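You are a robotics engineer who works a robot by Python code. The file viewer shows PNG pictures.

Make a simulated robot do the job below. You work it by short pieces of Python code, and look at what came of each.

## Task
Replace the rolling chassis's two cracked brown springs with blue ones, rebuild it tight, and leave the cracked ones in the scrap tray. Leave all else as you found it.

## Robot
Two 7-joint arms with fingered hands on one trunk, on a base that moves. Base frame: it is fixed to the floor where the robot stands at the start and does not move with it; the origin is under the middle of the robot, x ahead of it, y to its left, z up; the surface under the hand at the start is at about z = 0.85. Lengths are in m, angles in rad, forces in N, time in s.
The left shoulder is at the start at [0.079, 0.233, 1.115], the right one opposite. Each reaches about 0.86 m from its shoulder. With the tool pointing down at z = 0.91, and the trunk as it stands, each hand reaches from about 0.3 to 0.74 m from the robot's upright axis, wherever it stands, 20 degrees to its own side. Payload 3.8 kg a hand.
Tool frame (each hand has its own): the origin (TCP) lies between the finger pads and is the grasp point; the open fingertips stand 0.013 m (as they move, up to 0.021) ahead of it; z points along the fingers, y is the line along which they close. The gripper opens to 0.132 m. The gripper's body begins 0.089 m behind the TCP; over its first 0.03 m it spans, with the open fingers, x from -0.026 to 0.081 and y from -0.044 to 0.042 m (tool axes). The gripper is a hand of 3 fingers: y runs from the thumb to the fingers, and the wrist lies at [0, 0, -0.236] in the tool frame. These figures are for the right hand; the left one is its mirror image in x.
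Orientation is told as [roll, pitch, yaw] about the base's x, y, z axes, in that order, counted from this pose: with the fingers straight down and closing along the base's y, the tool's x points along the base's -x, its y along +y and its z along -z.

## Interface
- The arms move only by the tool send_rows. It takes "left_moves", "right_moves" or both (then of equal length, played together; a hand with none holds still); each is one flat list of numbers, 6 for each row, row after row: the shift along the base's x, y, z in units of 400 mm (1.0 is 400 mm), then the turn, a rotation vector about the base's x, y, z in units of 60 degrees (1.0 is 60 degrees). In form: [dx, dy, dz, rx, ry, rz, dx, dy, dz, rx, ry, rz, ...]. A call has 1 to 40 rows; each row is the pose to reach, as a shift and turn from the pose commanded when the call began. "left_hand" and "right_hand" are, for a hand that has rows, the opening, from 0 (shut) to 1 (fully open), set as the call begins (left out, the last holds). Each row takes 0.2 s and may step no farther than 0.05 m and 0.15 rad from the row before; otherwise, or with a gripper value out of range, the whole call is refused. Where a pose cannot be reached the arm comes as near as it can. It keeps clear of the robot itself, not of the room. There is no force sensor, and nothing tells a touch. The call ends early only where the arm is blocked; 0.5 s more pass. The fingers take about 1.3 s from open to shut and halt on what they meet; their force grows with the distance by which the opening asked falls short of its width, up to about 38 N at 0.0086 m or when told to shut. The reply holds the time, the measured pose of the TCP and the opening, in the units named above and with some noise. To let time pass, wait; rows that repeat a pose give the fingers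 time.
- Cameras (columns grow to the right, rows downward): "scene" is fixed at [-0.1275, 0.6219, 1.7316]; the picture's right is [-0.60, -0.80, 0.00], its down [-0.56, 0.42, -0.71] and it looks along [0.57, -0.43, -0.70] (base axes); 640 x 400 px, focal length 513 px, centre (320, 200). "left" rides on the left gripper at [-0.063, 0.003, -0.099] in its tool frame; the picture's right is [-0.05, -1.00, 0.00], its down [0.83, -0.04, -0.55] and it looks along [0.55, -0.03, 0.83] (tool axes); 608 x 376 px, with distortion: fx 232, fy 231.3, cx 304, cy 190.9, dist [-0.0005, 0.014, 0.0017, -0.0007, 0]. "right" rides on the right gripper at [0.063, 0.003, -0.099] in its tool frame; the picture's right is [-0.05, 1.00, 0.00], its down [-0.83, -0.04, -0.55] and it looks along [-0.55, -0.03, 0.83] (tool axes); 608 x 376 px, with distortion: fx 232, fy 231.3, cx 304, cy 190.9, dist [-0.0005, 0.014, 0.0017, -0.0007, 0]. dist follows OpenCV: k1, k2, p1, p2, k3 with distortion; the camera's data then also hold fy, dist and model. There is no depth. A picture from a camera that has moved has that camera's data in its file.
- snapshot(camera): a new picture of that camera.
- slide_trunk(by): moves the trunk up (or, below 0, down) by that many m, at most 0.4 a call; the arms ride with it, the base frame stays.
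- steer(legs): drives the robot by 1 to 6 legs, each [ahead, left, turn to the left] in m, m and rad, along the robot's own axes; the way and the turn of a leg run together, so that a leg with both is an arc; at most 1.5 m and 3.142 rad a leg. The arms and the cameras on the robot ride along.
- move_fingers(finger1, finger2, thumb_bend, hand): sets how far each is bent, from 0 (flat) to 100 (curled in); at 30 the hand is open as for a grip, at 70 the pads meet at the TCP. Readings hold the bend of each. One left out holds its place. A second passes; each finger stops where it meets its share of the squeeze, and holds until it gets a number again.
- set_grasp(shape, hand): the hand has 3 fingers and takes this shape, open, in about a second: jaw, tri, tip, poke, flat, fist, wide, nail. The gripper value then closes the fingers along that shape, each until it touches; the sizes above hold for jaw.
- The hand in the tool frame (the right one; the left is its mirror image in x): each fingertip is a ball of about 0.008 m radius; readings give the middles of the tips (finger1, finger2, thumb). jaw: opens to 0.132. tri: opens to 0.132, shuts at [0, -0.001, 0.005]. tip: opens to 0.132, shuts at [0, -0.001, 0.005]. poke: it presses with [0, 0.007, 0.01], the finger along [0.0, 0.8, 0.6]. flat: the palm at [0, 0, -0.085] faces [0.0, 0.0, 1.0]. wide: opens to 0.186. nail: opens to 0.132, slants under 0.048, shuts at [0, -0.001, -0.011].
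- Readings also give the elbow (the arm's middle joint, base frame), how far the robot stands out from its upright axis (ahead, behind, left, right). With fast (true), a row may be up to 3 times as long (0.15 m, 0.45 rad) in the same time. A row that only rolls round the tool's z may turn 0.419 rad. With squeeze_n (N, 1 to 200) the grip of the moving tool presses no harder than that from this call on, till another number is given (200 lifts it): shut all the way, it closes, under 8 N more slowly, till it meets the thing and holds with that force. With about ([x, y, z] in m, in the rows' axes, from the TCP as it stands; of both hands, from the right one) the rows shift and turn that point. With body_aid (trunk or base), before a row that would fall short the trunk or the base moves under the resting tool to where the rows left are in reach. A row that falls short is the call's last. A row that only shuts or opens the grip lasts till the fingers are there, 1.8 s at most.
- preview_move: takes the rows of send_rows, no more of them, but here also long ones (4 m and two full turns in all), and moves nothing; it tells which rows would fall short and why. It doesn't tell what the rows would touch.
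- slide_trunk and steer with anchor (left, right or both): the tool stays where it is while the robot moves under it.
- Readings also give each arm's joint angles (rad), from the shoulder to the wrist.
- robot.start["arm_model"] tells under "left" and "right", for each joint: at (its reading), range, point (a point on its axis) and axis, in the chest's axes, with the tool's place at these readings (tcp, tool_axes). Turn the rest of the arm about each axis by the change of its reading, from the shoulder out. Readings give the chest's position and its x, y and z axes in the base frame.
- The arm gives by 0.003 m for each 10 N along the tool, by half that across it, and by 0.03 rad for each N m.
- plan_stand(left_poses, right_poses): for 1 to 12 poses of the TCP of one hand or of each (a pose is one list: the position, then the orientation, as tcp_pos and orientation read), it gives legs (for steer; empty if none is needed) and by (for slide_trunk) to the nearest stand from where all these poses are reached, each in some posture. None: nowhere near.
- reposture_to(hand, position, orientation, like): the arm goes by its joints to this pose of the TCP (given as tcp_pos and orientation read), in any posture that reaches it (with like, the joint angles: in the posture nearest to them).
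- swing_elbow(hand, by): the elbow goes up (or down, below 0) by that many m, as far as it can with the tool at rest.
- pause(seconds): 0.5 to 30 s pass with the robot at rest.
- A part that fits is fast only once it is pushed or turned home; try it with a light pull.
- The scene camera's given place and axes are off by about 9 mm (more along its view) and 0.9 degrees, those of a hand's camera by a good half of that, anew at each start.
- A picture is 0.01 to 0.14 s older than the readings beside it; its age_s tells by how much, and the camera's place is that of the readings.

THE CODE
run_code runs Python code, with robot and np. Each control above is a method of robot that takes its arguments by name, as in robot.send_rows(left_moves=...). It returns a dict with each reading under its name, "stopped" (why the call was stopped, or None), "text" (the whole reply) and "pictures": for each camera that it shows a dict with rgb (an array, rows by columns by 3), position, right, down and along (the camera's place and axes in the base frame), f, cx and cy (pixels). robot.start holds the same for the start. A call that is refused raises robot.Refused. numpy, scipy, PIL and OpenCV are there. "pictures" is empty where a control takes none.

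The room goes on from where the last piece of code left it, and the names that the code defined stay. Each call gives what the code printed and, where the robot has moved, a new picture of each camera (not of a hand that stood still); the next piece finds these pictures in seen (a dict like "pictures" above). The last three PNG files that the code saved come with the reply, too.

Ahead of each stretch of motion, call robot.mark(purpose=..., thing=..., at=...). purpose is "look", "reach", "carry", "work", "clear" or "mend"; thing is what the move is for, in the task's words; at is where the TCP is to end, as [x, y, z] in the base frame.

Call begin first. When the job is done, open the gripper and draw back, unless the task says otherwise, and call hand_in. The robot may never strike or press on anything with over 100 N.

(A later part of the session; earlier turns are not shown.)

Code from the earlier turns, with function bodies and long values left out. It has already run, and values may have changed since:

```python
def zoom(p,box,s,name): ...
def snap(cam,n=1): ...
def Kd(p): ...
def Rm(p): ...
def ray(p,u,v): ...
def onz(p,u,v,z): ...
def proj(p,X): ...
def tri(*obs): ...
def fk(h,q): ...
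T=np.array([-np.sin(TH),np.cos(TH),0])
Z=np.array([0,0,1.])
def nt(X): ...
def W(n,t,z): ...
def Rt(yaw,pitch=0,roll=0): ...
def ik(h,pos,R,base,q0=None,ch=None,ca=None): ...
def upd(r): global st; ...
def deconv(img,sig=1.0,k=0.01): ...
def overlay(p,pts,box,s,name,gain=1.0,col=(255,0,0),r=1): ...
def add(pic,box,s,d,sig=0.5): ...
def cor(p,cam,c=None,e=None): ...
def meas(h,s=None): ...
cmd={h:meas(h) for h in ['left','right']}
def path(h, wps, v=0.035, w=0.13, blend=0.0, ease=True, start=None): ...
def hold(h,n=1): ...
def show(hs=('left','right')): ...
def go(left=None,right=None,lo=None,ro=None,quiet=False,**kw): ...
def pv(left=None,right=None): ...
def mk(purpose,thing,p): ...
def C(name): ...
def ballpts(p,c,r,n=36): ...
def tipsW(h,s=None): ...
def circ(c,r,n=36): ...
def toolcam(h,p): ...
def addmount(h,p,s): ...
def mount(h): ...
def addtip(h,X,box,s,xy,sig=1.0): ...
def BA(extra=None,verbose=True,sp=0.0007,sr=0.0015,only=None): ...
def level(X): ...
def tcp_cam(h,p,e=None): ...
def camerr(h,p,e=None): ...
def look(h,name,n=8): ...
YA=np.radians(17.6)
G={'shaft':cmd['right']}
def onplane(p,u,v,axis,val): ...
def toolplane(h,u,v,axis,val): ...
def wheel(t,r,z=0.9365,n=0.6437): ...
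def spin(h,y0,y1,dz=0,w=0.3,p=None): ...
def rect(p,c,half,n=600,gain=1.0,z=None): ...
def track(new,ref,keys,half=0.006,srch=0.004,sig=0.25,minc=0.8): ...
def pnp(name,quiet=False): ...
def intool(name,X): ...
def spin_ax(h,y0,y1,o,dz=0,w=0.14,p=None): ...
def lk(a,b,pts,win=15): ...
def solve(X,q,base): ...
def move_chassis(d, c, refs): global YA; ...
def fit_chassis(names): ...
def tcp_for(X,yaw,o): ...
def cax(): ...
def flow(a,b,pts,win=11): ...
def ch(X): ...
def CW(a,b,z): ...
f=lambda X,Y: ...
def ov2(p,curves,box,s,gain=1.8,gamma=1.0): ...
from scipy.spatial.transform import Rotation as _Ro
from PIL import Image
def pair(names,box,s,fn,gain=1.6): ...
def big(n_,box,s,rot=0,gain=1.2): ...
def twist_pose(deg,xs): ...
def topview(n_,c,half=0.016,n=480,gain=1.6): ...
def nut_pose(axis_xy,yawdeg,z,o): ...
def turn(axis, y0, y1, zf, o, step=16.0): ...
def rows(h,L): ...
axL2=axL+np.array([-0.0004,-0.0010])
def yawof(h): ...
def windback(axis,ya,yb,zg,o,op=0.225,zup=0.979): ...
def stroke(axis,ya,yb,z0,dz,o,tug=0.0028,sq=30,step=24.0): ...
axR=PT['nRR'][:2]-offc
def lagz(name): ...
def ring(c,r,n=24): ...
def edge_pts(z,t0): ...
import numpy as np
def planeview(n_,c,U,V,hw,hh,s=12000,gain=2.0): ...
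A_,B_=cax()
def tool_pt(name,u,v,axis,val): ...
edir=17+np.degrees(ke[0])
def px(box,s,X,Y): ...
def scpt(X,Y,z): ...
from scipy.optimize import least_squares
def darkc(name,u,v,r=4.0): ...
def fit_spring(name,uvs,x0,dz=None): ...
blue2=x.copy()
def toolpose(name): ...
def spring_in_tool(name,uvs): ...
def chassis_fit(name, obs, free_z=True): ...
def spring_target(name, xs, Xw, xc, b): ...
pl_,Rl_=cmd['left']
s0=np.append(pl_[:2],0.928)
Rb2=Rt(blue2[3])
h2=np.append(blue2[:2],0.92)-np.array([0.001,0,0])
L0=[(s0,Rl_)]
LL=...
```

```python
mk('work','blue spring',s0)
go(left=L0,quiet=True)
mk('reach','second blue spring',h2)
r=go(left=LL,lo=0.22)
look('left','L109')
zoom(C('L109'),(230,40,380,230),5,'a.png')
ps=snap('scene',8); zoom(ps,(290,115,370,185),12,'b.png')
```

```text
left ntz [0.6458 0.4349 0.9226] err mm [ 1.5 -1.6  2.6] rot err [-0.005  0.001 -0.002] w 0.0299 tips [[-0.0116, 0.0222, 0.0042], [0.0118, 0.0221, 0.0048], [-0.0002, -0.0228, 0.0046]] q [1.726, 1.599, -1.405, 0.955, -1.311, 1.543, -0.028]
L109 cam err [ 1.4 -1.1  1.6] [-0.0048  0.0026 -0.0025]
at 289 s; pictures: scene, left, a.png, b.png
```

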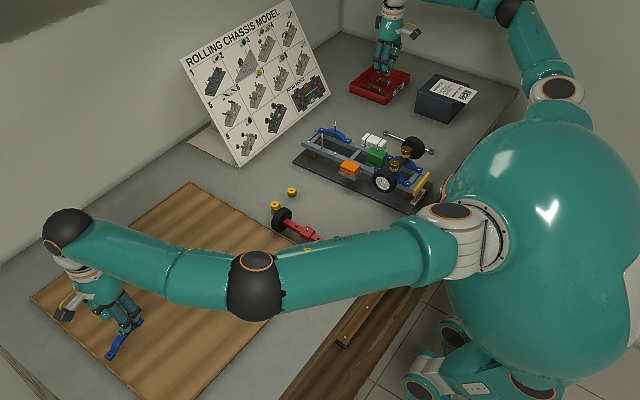

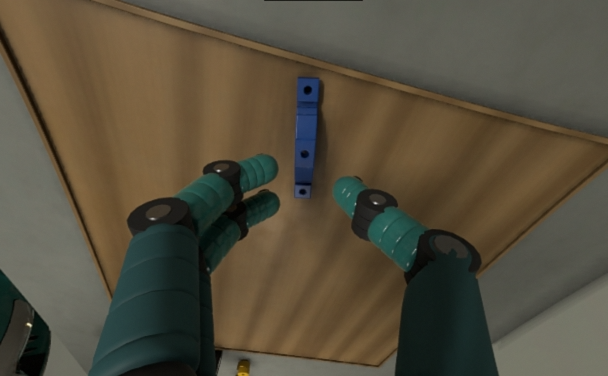

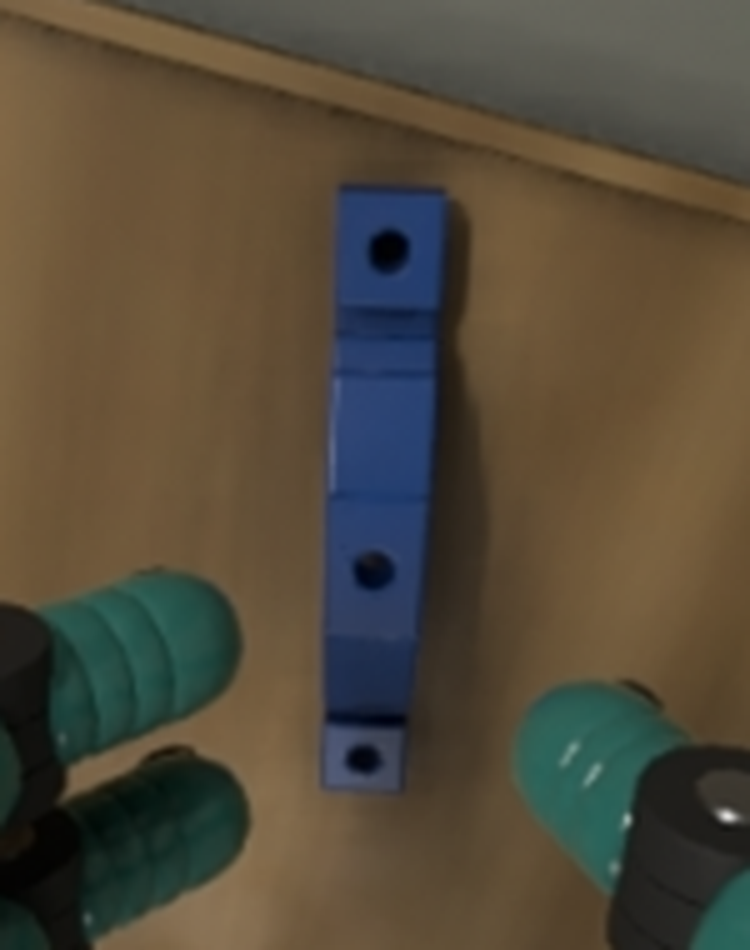

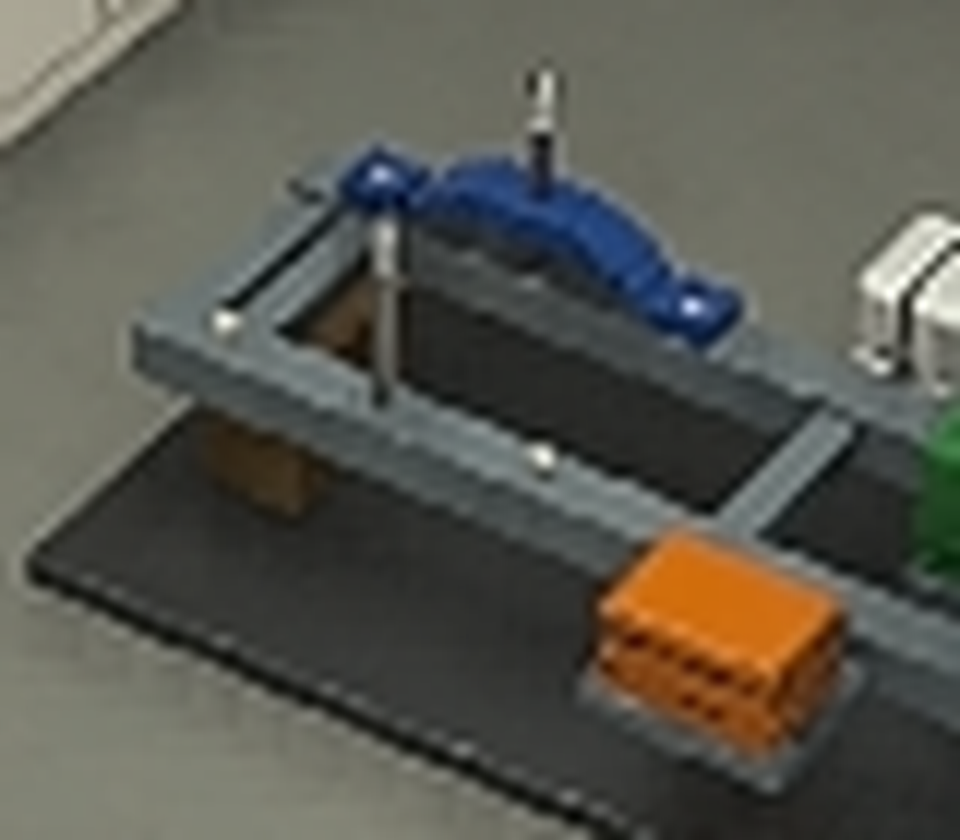

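```python
bx=(230,40)
x,res=fit_spring('L109',[px(bx,5,389,251),px(bx,5,373.5,570),px(bx,5,364,759)],blue2,0.0112); it=intool('L109',x[:3]); print(np.round(nt(x[:3]),4),np.degrees(x[3]),res,np.round(it*1e3,1))
P,R=toolpose('L109'); yawnow=np.arctan2(-R[1,0],-R[0,0])
pl_,Rl_=cmd['left']
Rg=_Ro.from_rotvec([0,0,x[3]-yawnow]).as_matrix()@Rl_
g2=pl_+R@np.array([it[0]+0.001,it[1]-0.0005,it[2]-0.0003]); g2[2]+=0.0008
print(np.round(nt(g2),4))
LL=path('left',[(g2+Z*0.018,Rg,0.013),(g2,Rg,0.009)])
mk('reach','second blue spring',g2)
go(left=LL)
r=go(left=hold('left',3),lo=0.02,squeeze_n=22)
look('left','L110')
zoom(C('L110'),(230,60,380,260),5,'a.png')
```

```text
[0.6443 0.4363 0.8757] 116.96352983357583 [-0.04 -0.03  0.08  0.08 -0.05 -0.06] [-1.3  1.  45.9]
[0.6436 0.4365 0.8752]
left ntz [0.6445 0.4372 0.8763] err mm [0.9 0.7 1.1] rot err [-0.004  0.002 -0.006] w 0.0299 tips [[-0.0116, 0.0222, 0.0042], [0.0118, 0.0221, 0.0048], [-0.0002, -0.0228, 0.0046]] q [1.625, 1.587, -1.414, 0.986, -1.276, 1.431, -0.019]
left ntz [0.6446 0.4372 0.8768] err mm [1.  0.8 1.6] rot err [-0.004  0.    -0.006] w 0.0115 tips [[-0.0118, 0.0141, 0.0049], [0.012, 0.0136, 0.0048], [0.0, -0.0115, 0.0024]] q [1.625, 1.587, -1.414, 0.986, -1.278, 1.431, -0.019]
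L110 cam err [ 1.8 -1.4 -0.2] [-0.0054  0.0019 -0.0019]
at 292 s; pictures: scene, left, a.png
```

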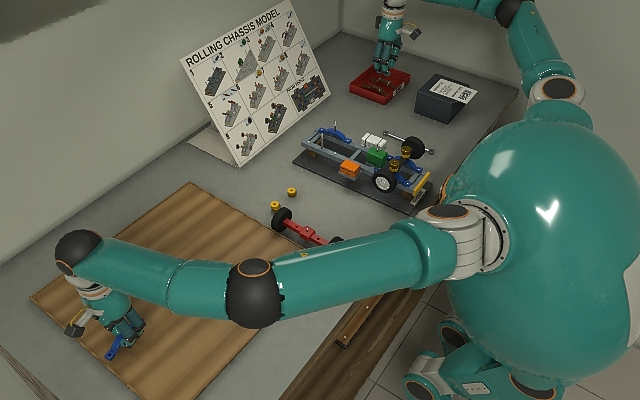

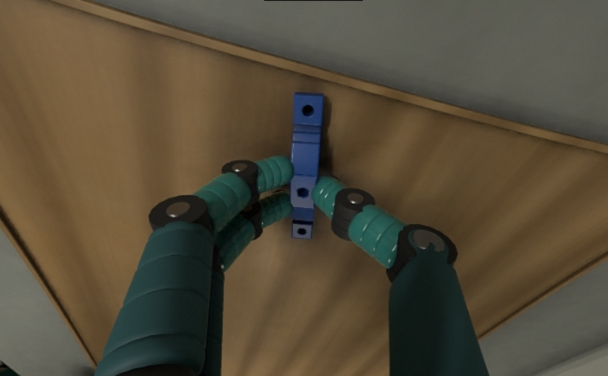

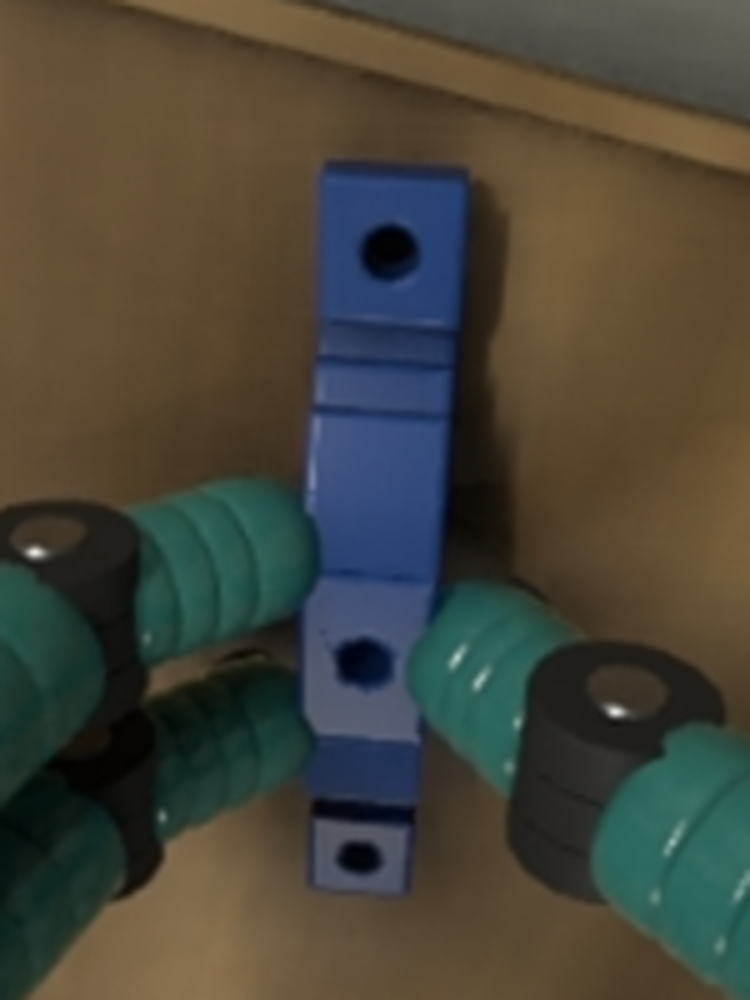

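```python
bx=(230,60)
xs,res=spring_in_tool('L110',[px(bx,5,389.5,252),px(bx,5,364,662),px(bx,5,359,857)]); print(np.round(xs[:3]*1e3,2),np.round(np.degrees(xs[3:]),2),res)
Rh=Rt(YA-0.003)@_Ro.from_rotvec(xs[3:]).as_matrix().T
# command-frame axis of the right stud as found when the first spring went on
xsR=np.array([-0.00257,0.00082,-0.0014]); studR_cmd=(G['springR_seat'][0]+G['springR_seat'][1]@xsR)[:2]; studL_cmd=studR_cmd+B_[:2]*0.06
print(np.round((studR_cmd-axR)*1e3,1))
hB=np.append(studL_cmd,0.983)-Rh@np.array([xs[0],xs[1],0])
pl_,Rl_=cmd['left']
LL=[(pl_+Z*0.004,Rl_)]
LL+=path('left',[(pl_+Z*0.04+T*-0.01,Rt(np.radians(112)),0.016),(W(0.64,0.20,0.99),Rt(np.radians(70)),0.045),(hB+Z*0.012+T*0.02,Rh,0.045),(hB,Rh,0.012)],blend=0.03,start=LL[-1],w=0.14)
mk('carry','second blue spring',hB)
r=go(left=LL)
look('left','L111')
zoom(C('L111'),(240,50,420,245),6,'a.png')
zoom(C('L111'),(280,245,400,350),9,'b.png')
```

```text
[-1.1   1.74 -1.58] [ 3.68 -0.69 -0.19] [-0.    0.02  0.   -0.03 -0.    0.01]
[0.5 0.5]
left ntz [ 0.6336 -0.1945  0.9833] err mm [-0.6 -1.5  0.4] rot err [-0.001 -0.    -0.006] w 0.011 tips [[-0.0117, 0.0128, 0.0033], [0.0117, 0.0128, 0.0045], [-0.0008, -0.012, 0.0031]] q [2.135, 0.567, -1.288, 1.281, -1.4, 1.738, -0.311]
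L111 cam err [ 0.9 -1.6 -1. ] [ 0.0004 -0.0007 -0.003 ]
at 296 s; pictures: scene, left, a.png, b.png
```

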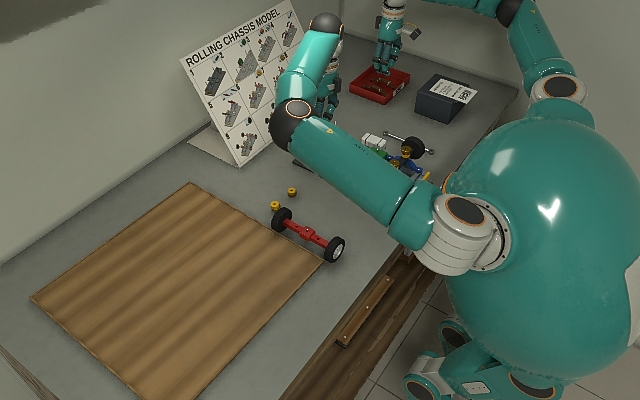

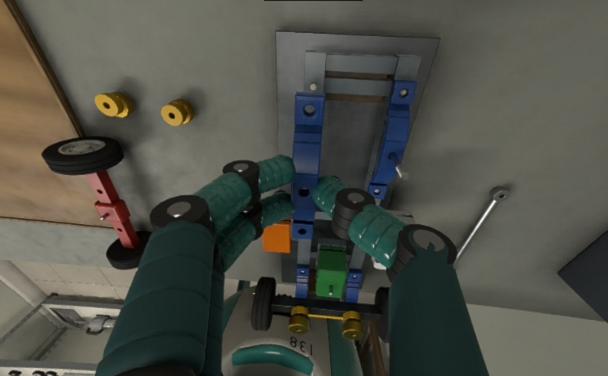

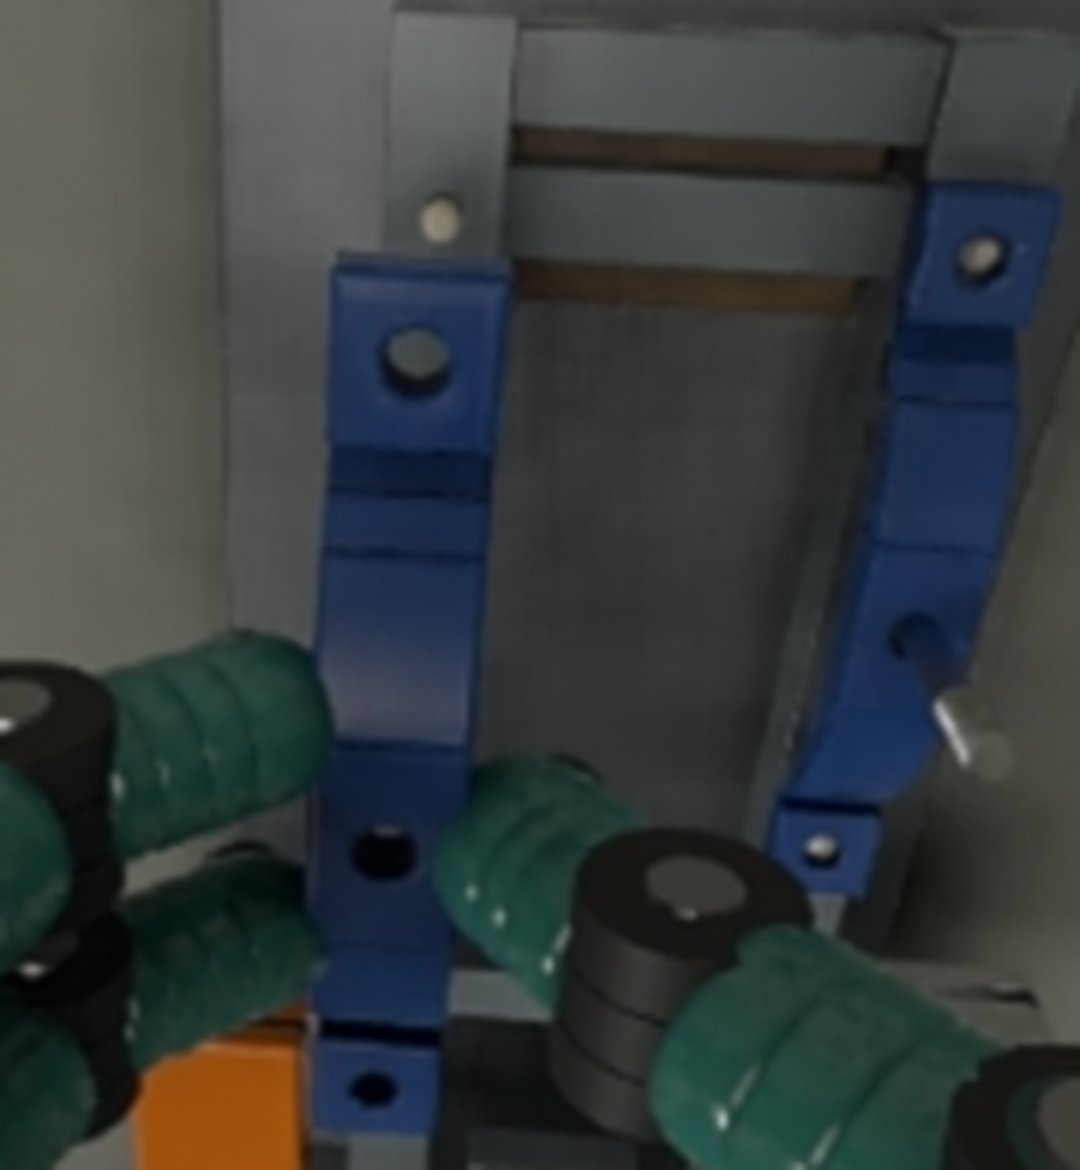

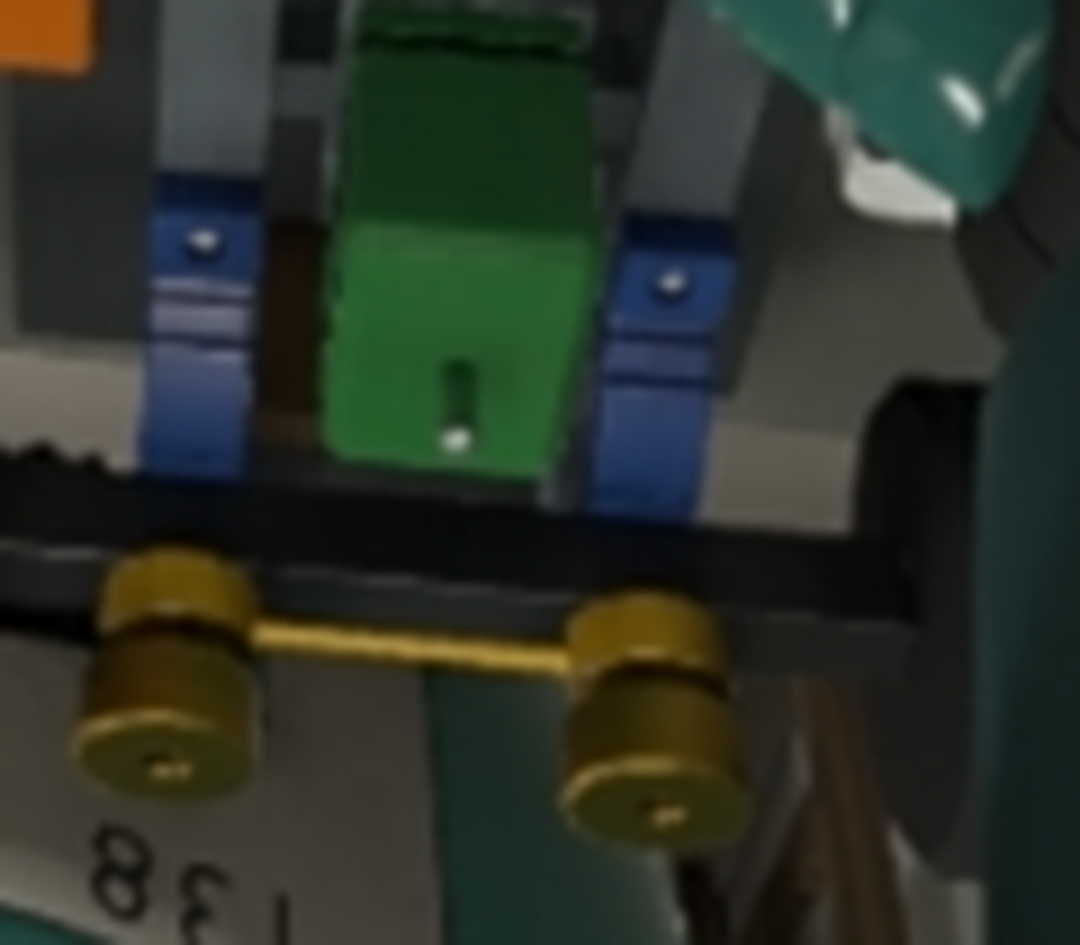

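```python
b1=(240,50); b2=(280,245)
xs,res=spring_in_tool('L111',[px(b1,6,417,360),px(b1,6,385,851),px(b1,6,373,1089)]); print('spring',np.round(xs[:3]*1e3,2),np.round(np.degrees(xs[3:]),2),res)
obs=[((0.04,0.03,0.9183),px(b1,6,440,221)),((0.04,-0.03,0.9183),px(b1,6,982,254)),((0,-0.03,0.9615),px(b1,6,990,758)),((-0.04,-0.03,0.9183),px(b1,6,822,848)),
     ((-0.2,0.03,0.9628),px(b2,9,165,762)),((-0.2,-0.03,0.9628),px(b2,9,657,808)),((-0.14,0,0.9545),px(b2,9,457,440)),((-0.16,0.03,0.919),px(b2,9,203,241)),((-0.16,-0.03,0.919),px(b2,9,672,283))]
xc,res,Xw=chassis_fit('L111',obs); print(np.round(xc[:3]*1e3,2),np.degrees(xc[3]),res)
dxy,dR,P=spring_target('L111',xs,Xw,xc,0.03); print(np.round(dxy*1e3,2),np.round(np.degrees(_Ro.from_matrix(dR).as_rotvec()),2),P)
xc_,res,Xw_=chassis_fit('L111',obs[:4]); print(np.round(xc_[:3]*1e3,2),np.degrees(xc_[3]),res, np.round(spring_target('L111',xs,Xw_,xc_,0.03)[0]*1e3,2))
```

```text
spring [-1.23  1.02 -1.19] [ 2.6  -0.    0.17] [-0.    0.01  0.   -0.01  0.   -0.  ]
[ 1.47 -1.41 -1.31] -0.14005990473785362 [-0.26 -0.09  0.11 -0.44 -0.11  0.91  0.31 -0.32 -0.21 -0.54 -0.02 -0.27
  0.2  -0.5   0.05  0.61  0.    0.51]
[0.17 0.52] [-0.84 -0.97  0.54] [ 0.6642 -0.0005  0.9819]
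[ 1.29 -1.56 -1.95] -0.2117683862118505 [ 0.06 -0.03  0.05 -0.28 -0.27  0.69  0.23 -0.53] [0.08 0.34]
at 296 s; pictures: none, as the robot has not moved
```

```python
pl_,Rl_=cmd['left']
Rn=_Ro.from_rotvec(0.8*_Ro.from_matrix(dR).as_rotvec()).as_matrix()@Rl_
q=pl_[:2]+np.array([0.0003,0.0003])
LL=[(np.append(q,z),Rn) for z in (0.977,0.971,0.967,0.964,0.961,0.958)]
mk('carry','second blue spring',LL[-1][0])
r=go(left=LL)
look('left','L112')
zoom(C('L112'),(240,50,440,245),5,'a.png')
```

```text
left ntz [ 0.6361 -0.1927  0.9584] err mm [1.5 0.2 0.4] rot err [ 0.001  0.    -0.003] w 0.011 tips [[-0.0117, 0.0128, 0.0033], [0.0117, 0.0128, 0.0045], [-0.0008, -0.012, 0.0031]] q [2.093, 0.578, -1.3, 1.325, -1.431, 1.688, -0.284]
L112 cam err [ 2.2  0.1 -1. ] [ 0.0033 -0.0022 -0.001 ]
at 297 s; pictures: scene, left, a.png
```

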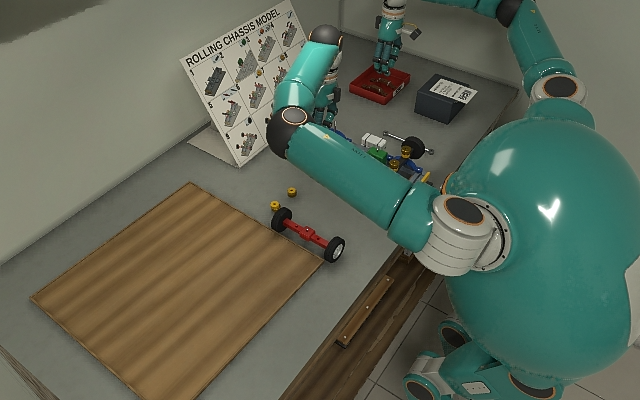

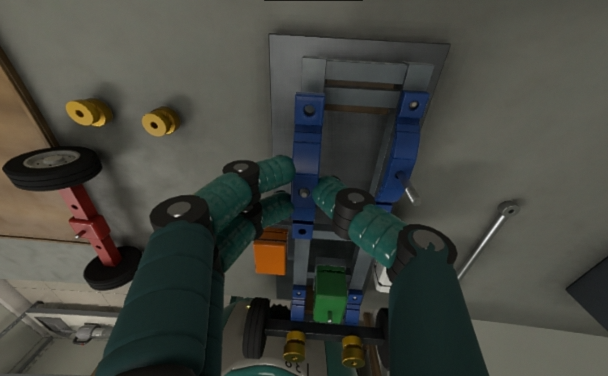

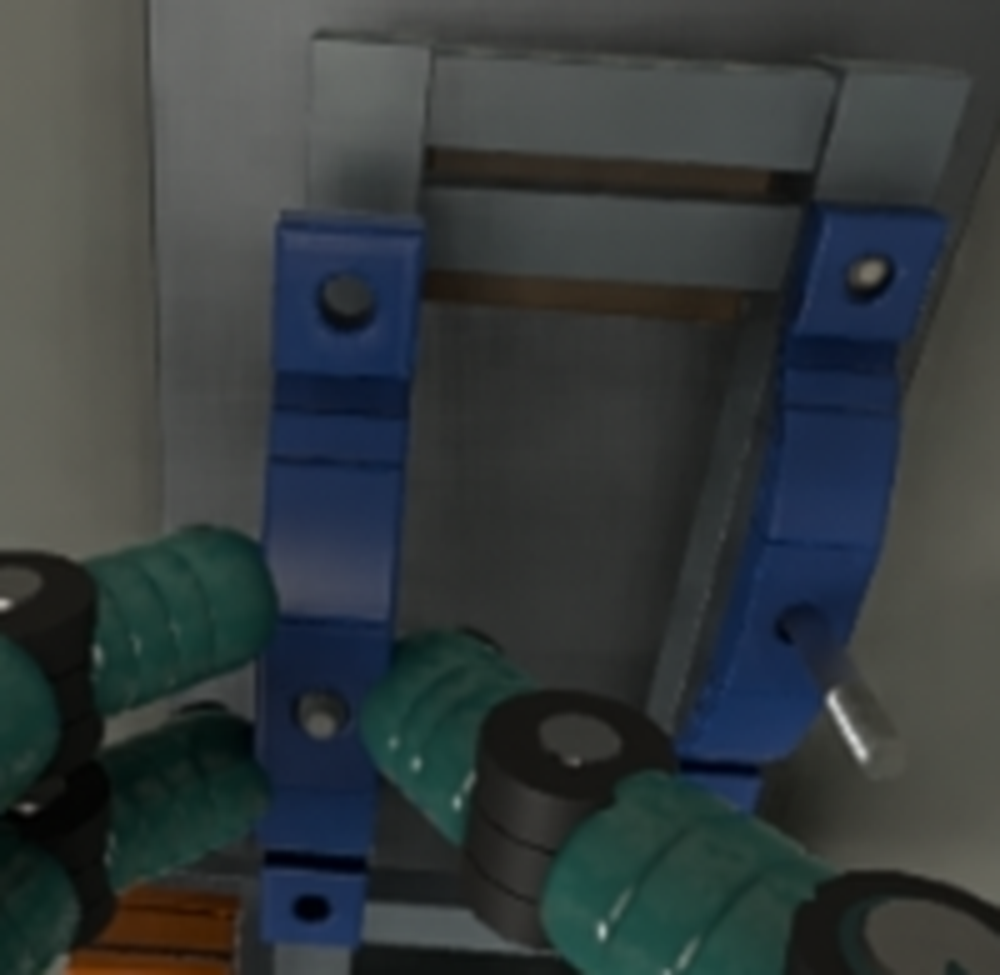

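```python
pl_,Rl_=cmd['left']
LL=[(np.append(pl_[:2],z),Rl_) for z in (0.950,0.942,0.937,0.934,0.931,0.928,0.9255)]
mk('carry','second blue spring',LL[-1][0])
r=go(left=LL)
look('left','L113')
zoom(C('L113'),(240,60,460,255),5,'a.png')
```

```text
left ntz [ 0.6359 -0.1934  0.9291] err mm [ 1.3 -0.5  3.6] rot err [ 0.    -0.004 -0.002] w 0.011 tips [[-0.0117, 0.0128, 0.0033], [0.0116, 0.0131, 0.0036], [-0.0008, -0.012, 0.0031]] q [2.047, 0.572, -1.321, 1.347, -1.466, 1.641, -0.274]
L113 cam err [ 1.7 -1.1  2.9] [ 0.001  -0.0037 -0.002 ]
at 299 s; pictures: scene, left, a.png
```

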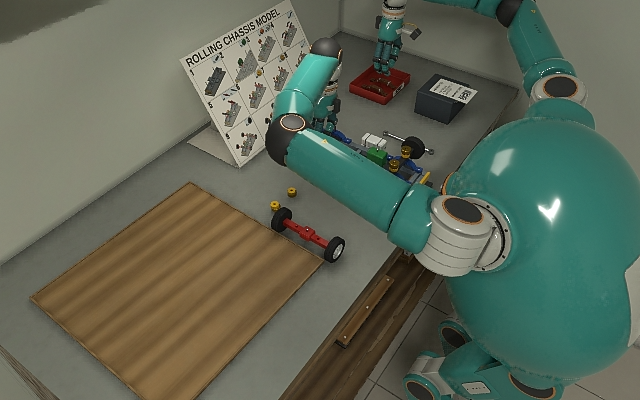

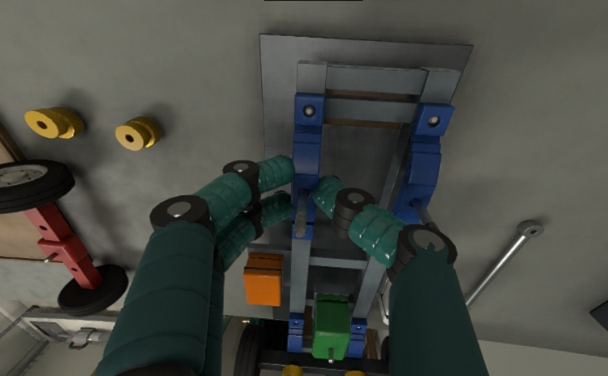

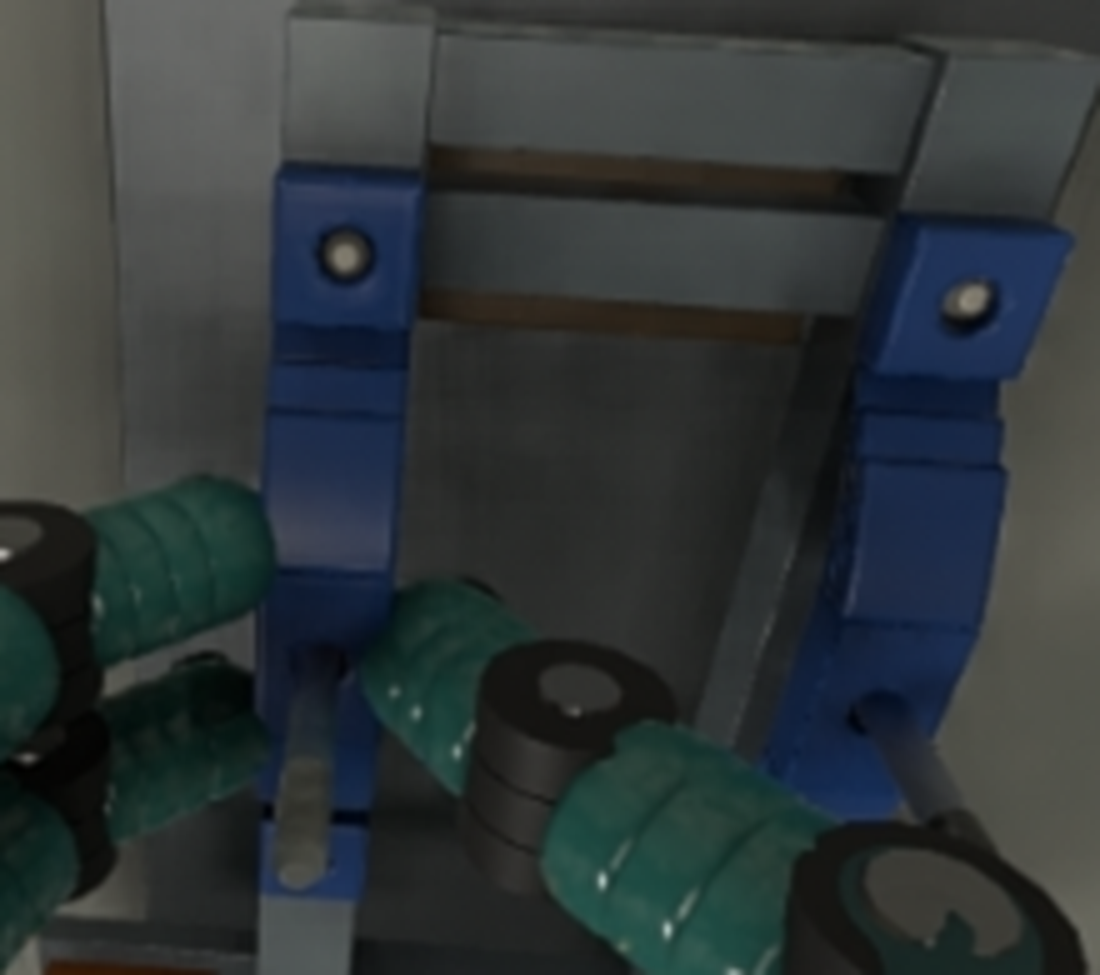

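```python
G['springL_seat']=(cmd['left'][0].copy(),cmd['left'][1].copy())
xsL=xs.copy(); studL_cmd=(cmd['left'][0]+cmd['left'][1]@xsL[:3])[:2]; print(np.round((studL_cmd-axL2)*1e3,1))
def cropz(n_,box,s,gain=1.5):
    a=np.clip(np.asarray(C(n_)['rgb'],float)*gain,0,255).astype(np.uint8)
    im=Image.fromarray(a).crop(box); return im.resize((im.width*s,im.height*s),Image.BICUBIC)
o_=Image.new('RGB',(1000,1200))
o_.paste(cropz('L96',(280,122,330,242),10),(0,0)); o_.paste(cropz('L99',(280,122,330,242),10),(500,0)); o_.save('a.png')
```

```text
[1.  0.2]
at 299 s; pictures: a.png
```

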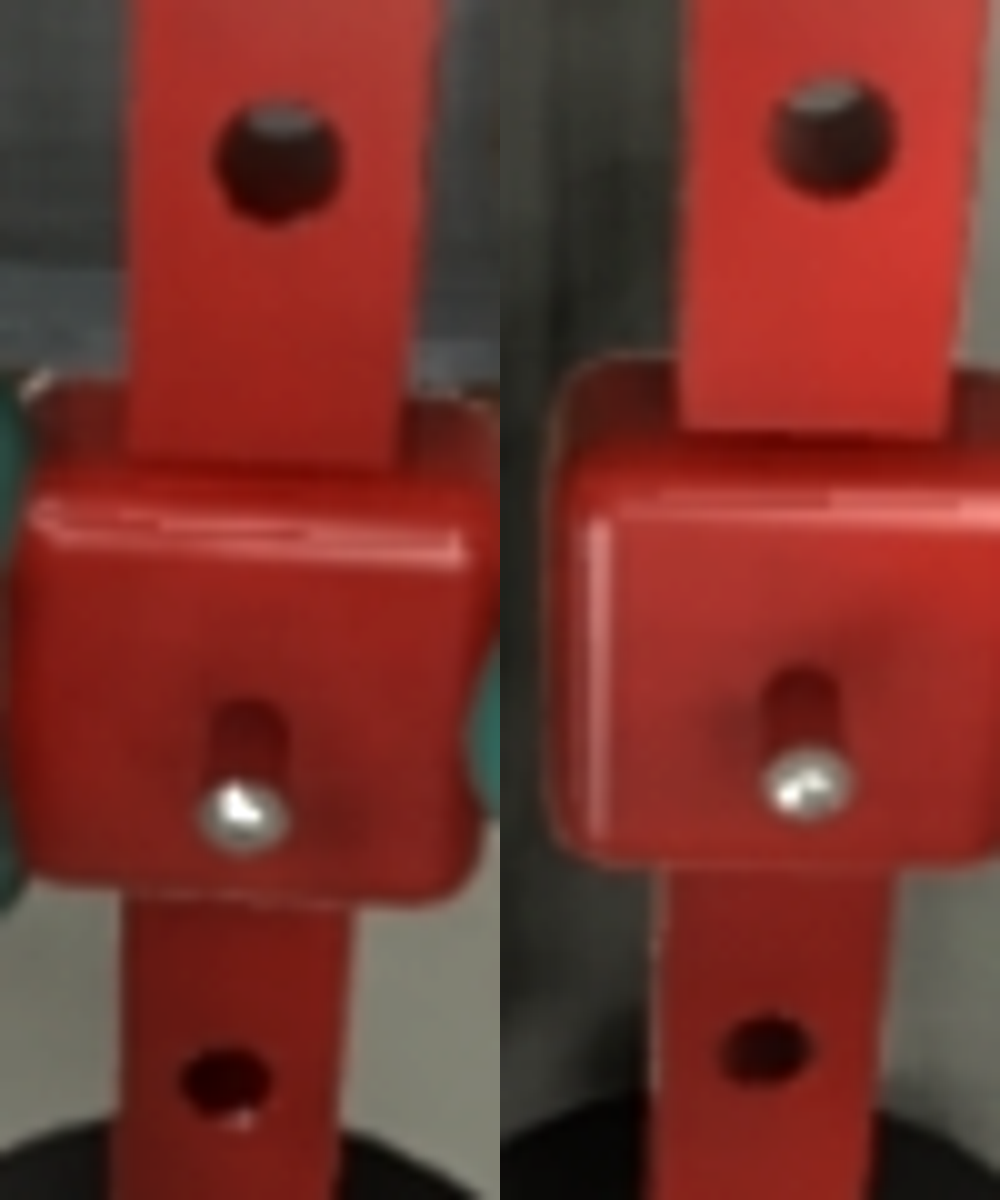

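```python
def body_in_tool(name,loc,uvs,prior=None):
    p=C(name); P,R=toolpose(name); loc=np.array(loc)
    def f(x):
        X=(x[:3]+loc@_Ro.from_rotvec(x[3:]).as_matrix().T)@R.T+P
        return (np.array(proj(p,X)).reshape(-1,2)-np.array(uvs)).ravel()
    g=(lambda x:np.r_[f(x),prior(x)]) if prior else f
    s=least_squares(g,np.zeros(6)+1e-4,x_scale=[1e-3]*3+[1e-2]*3)
    return s.x,np.round(f(s.x),2)
locA=[[-0.03,0,0],[0,0,-0.0128],[0.03,0,0]]
bx=(280,122); prA=lambda x:[x[4]/0.02*0.2]
xa0,res=body_in_tool('L96',locA,[px(bx,10,278,162),px(bx,10,243,818),px(bx,10,225,1082)],prA); print('held',np.round(xa0[:3]*1e3,2),np.round(np.degrees(xa0[3:]),2),res)
xa1,res=body_in_tool('L99',locA,[px(bx,10,332,137),px(bx,10,307,785),px(bx,10,266,1050)],prA); print('rest',np.round(xa1[:3]*1e3,2),np.round(np.degrees(xa1[3:]),2),res)
P,R=toolpose('L99'); Xa=P+R@xa1[:3]; Ra=R@_Ro.from_rotvec(xa1[3:]).as_matrix()
print(np.round(nt(Xa),4),np.round(np.degrees(_Ro.from_matrix(Ra@Rt(np.radians(edir)).T).as_rotvec()),2))
pa,Rd=G['axle_down']; Ra_cmd=Rd@_Ro.from_rotvec(xa1[3:]).as_matrix(); Xa_cmd=pa+Rd@xa1[:3]
gA=Xa_cmd-Ra_cmd@np.array([-0.001,0.0007,0.003]); print(np.round(nt(gA),4))
pl_,Rl_=cmd['left']; s0=np.append(pl_[:2],0.9288)
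hA=gA-Ra_cmd@np.array([0,0,0.035])
LL=[(s0,Rl_),(s0+Z*0.001,Rl_),(s0+Z*0.007,Rl_)]
LL+=path('left',[(np.append(s0[:2],0.982),Rt(YA),0.016),(W(0.61,-0.12,0.992),Rt(YA),0.04),(hA+Z*0.035+T*-0.015,Ra_cmd,0.04),(hA,Ra_cmd,0.018)],blend=0.025,start=LL[-1])
mk('reach','rear axle',hA)
r=go(left=LL[:7],lo=0.21,quiet=True)
r=go(left=LL[7:],lo=0.30)
look('left','L114')
cropz('L114',(280,100,335,230),9).save('a.png')
```

```text
held [0.3  0.63 2.81] [0.82 0.72 0.03] [ 0.   -0.01 -0.    0.03  0.   -0.03]
rest [-0.21 -1.95  5.21] [-2.2   0.55  0.13] [ 0.   -0.01 -0.    0.02  0.   -0.02]
[0.5101 0.0395 0.8857] [-1.68  0.29  0.1 ]
[0.5081 0.0375 0.8895]
left ntz [0.5083 0.0377 0.923 ] err mm [-0.1 -0.9 -1.5] rot err [-0.003 -0.     0.002] w 0.0397 tips [[-0.0116, 0.0277, 0.005], [0.0114, 0.0278, 0.0049], [-0.0003, -0.0294, 0.0048]] q [1.796, 1.452, -1.182, 2.267, -1.363, 1.503, -0.311]
L114 cam err [-0.6 -0.2 -1.4] [-0.0021  0.0006  0.0038]
at 303 s; pictures: scene, left, a.png
```

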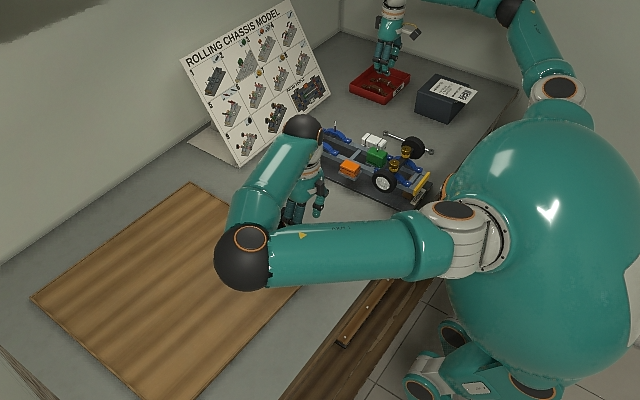

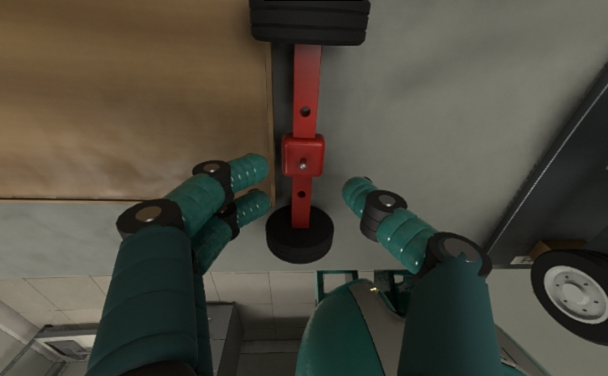

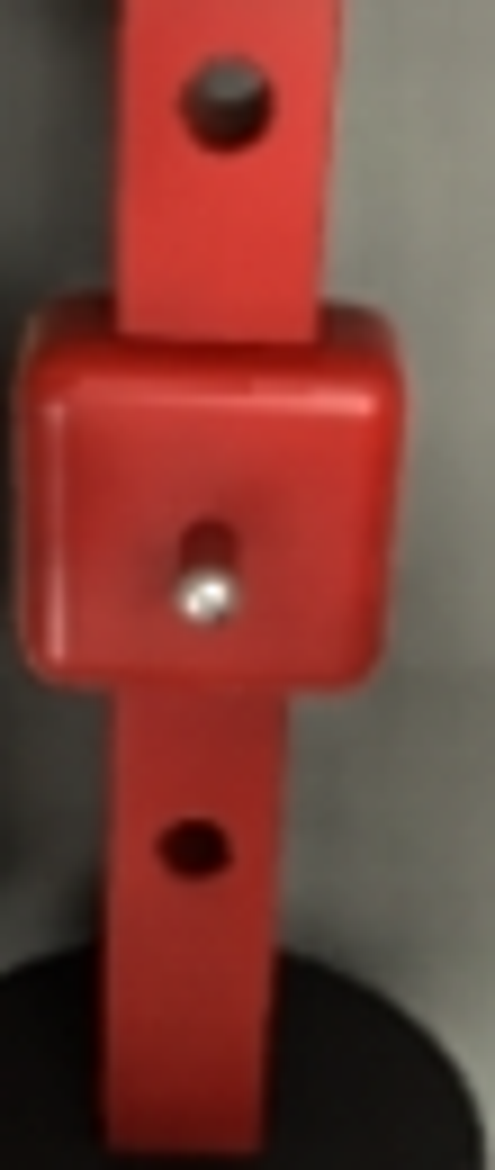

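```python
bx=(280,100)
xa,res=body_in_tool('L114',locA,[px(bx,9,227,104),px(bx,9,207,596),px(bx,9,195,849)],prA); print(np.round(xa[:3]*1e3,2),np.round(np.degrees(xa[3:]),2),res)
pl_,Rl_=cmd['left']
gA=pl_+Rl_@(xa[:3]-np.array([0.0002,0.0006,0.0028]))
Rg=Rl_@_Ro.from_rotvec((xa[3:]-xa0[3:])*np.array([0.7,0.3,1])).as_matrix()
print(np.round(nt(gA),4))
LL=path('left',[(gA+Z*0.012,Rg,0.012),(gA,Rg,0.007)])
mk('reach','rear axle',gA)
go(left=LL,quiet=True)
r=go(left=hold('left',3),lo=0.10,squeeze_n=25)
look('left','L115')
o_=Image.new('RGB',(1000,1200))
o_.paste(cropz('L96',(280,122,330,242),10),(0,0)); o_.paste(cropz('L115',(280,122,330,242),10),(500,0)); o_.save('a.png')
```

```text
[-3.06  2.06 36.95] [ 0.04  0.47 -0.26] [ 0.   -0.01 -0.    0.03  0.   -0.02]
[0.5114 0.0389 0.8903]
left ntz [0.5103 0.0374 0.8898] err mm [-1.  -1.5 -0.5] rot err [-0.    -0.    -0.006] w 0.025 tips [[-0.0116, 0.0193, 0.0044], [0.0119, 0.0186, 0.0047], [-0.0006, -0.0195, 0.0028]] q [1.73, 1.422, -1.216, 2.269, -1.459, 1.463, -0.297]
L115 cam err [-1.   0.5 -1.1] [ 0.002  -0.0011 -0.0024]
at 305 s; pictures: scene, left, a.png
```

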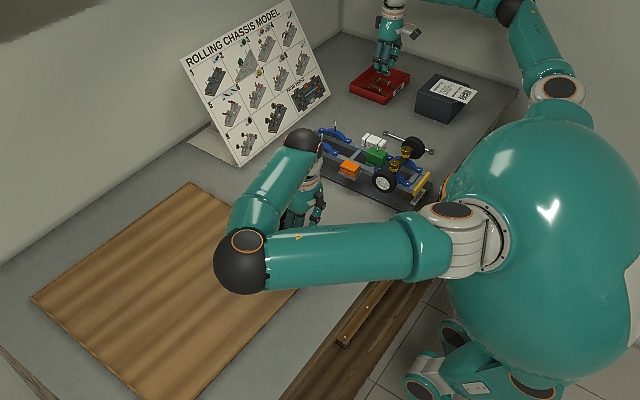

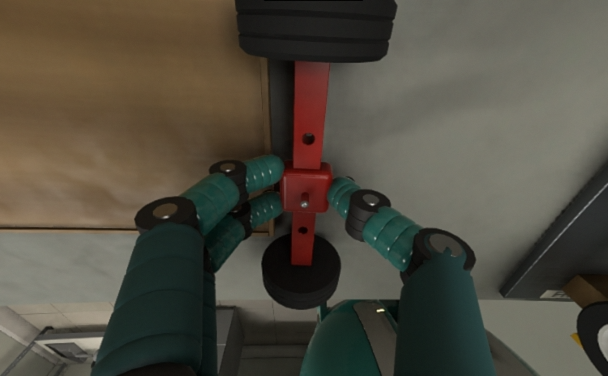

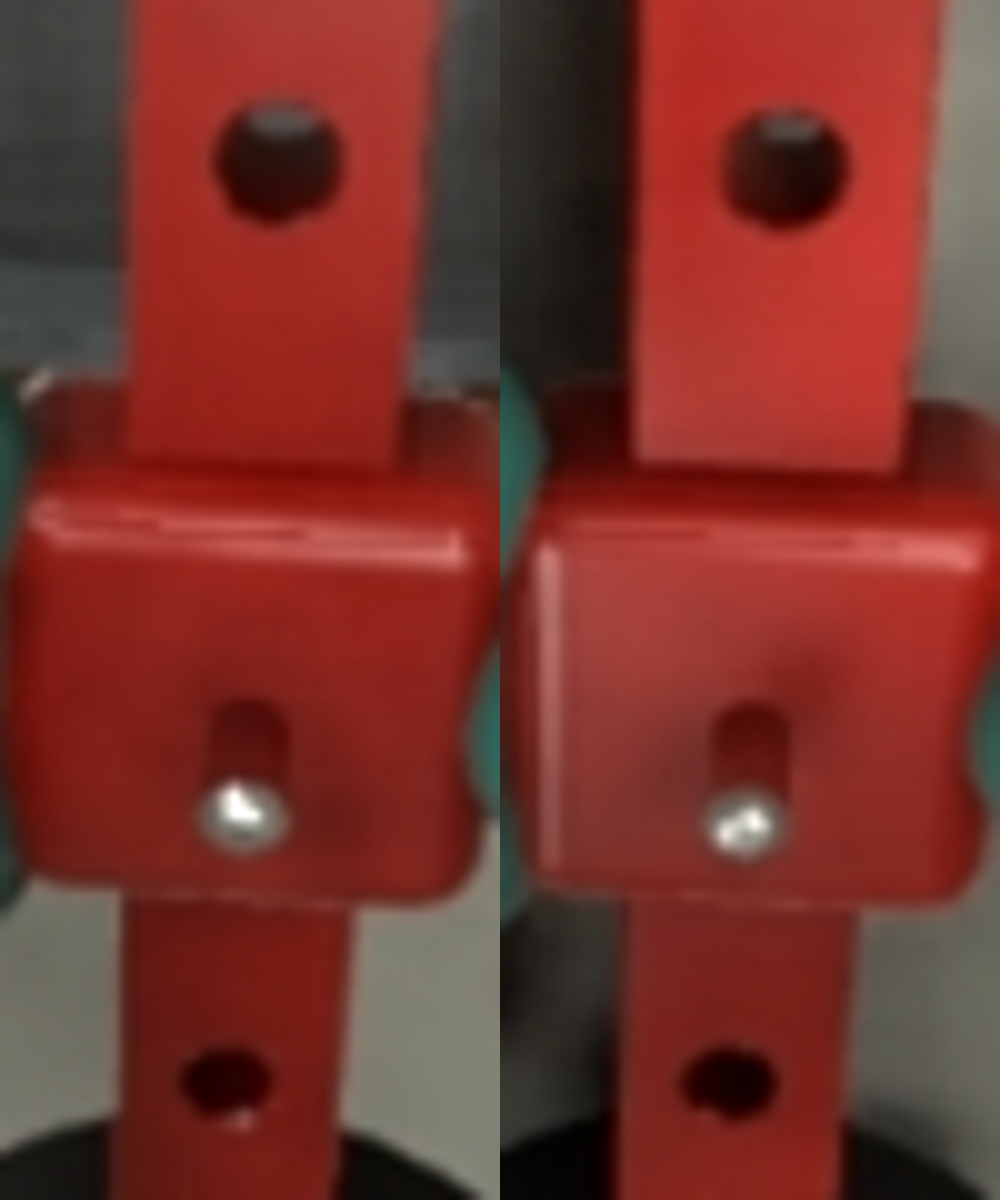

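```python
pg,Rg=G['axle_grip']; pl_,Rl_=cmd['left']
hov=np.append(pg[:2],0.980)
LL=[(pl_+Z*0.004,Rl_)]
LL+=path('left',[(pl_+Z*0.06,Rt(np.radians(22)),0.025),(W(0.60,-0.05,1.005),Rt(np.radians(72)),0.04),(np.append(pg[:2],1.005)+T*0.01,Rg,0.035),(hov,Rg,0.012)],blend=0.025,start=LL[-1],w=0.14)
for q,Q in LL: print(np.round(nt(q),3),round(np.degrees(np.arctan2(-Q[1,0],-Q[0,0]))),[tuple(np.round(ch(q+Q@np.array([s*0.073,0,0.036])),3)) for s in (1,)])
```

```text
[0.511 0.039 0.894] 16 [(np.float64(-0.189), np.float64(0.268), np.float64(0.859))]
[0.511 0.039 0.918] 18 [(np.float64(-0.189), np.float64(0.265), np.float64(0.882))]
[0.511 0.039 0.942] 21 [(np.float64(-0.189), np.float64(0.262), np.float64(0.906))]
[0.52  0.03  0.956] 27 [(np.float64(-0.18), np.float64(0.245), np.float64(0.92))]
[0.534 0.016 0.964] 35 [(np.float64(-0.164), np.float64(0.221), np.float64(0.928))]
[0.548 0.002 0.973] 43 [(np.float64(-0.148), np.float64(0.197), np.float64(0.937))]
[ 0.562 -0.012  0.981] 50 [(np.float64(-0.13), np.float64(0.174), np.float64(0.945))]
[ 0.575 -0.025  0.99 ] 58 [(np.float64(-0.111), np.float64(0.152), np.float64(0.954))]
[ 0.589 -0.039  0.998] 66 [(np.float64(-0.09), np.float64(0.131), np.float64(0.962))]
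[ 0.602 -0.057  1.005] 74 [(np.float64(-0.071), np.float64(0.106), np.float64(0.969))]
[ 0.609 -0.09   1.005] 81 [(np.float64(-0.057), np.float64(0.068), np.float64(0.969))]
[ 0.616 -0.123  1.005] 89 [(np.float64(-0.041), np.float64(0.03), np.float64(0.969))]
[ 0.624 -0.157  1.005] 96 [(np.float64(-0.026), np.float64(-0.006), np.float64(0.969))]
[ 0.631 -0.19   1.005] 104 [(np.float64(-0.01), np.float64(-0.04), np.float64(0.969))]
[ 0.636 -0.213  1.001] 109 [(np.float64(0.0), np.float64(-0.064), np.float64(0.965))]
[ 0.636 -0.217  0.99 ] 109 [(np.float64(0.0), np.float64(-0.068), np.float64(0.954))]
[ 0.636 -0.221  0.98 ] 109 [(np.float64(-0.0), np.float64(-0.072), np.float64(0.944))]
at 305 s; pictures: none, as the robot has not moved
```

```python
mk('carry','rear axle',hov)
r=go(left=LL)
look('left','L116')
cropz('L116',(225,85,385,245),7).save('a.png')
```

```text
left ntz [ 0.6372 -0.2204  0.9797] err mm [ 1.3  0.7 -0.3] rot err [ 0.001  0.    -0.002] w 0.025 tips [[-0.0116, 0.0193, 0.0044], [0.0119, 0.0186, 0.0047], [-0.0006, -0.0195, 0.0028]] q [2.185, 0.545, -1.358, 1.251, -1.34, 1.632, 1.269]
L116 cam err [ 0.4  0.1 -0.3] [ 0.001  -0.0002  0.0018]
at 309 s; pictures: scene, left, a.png
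```

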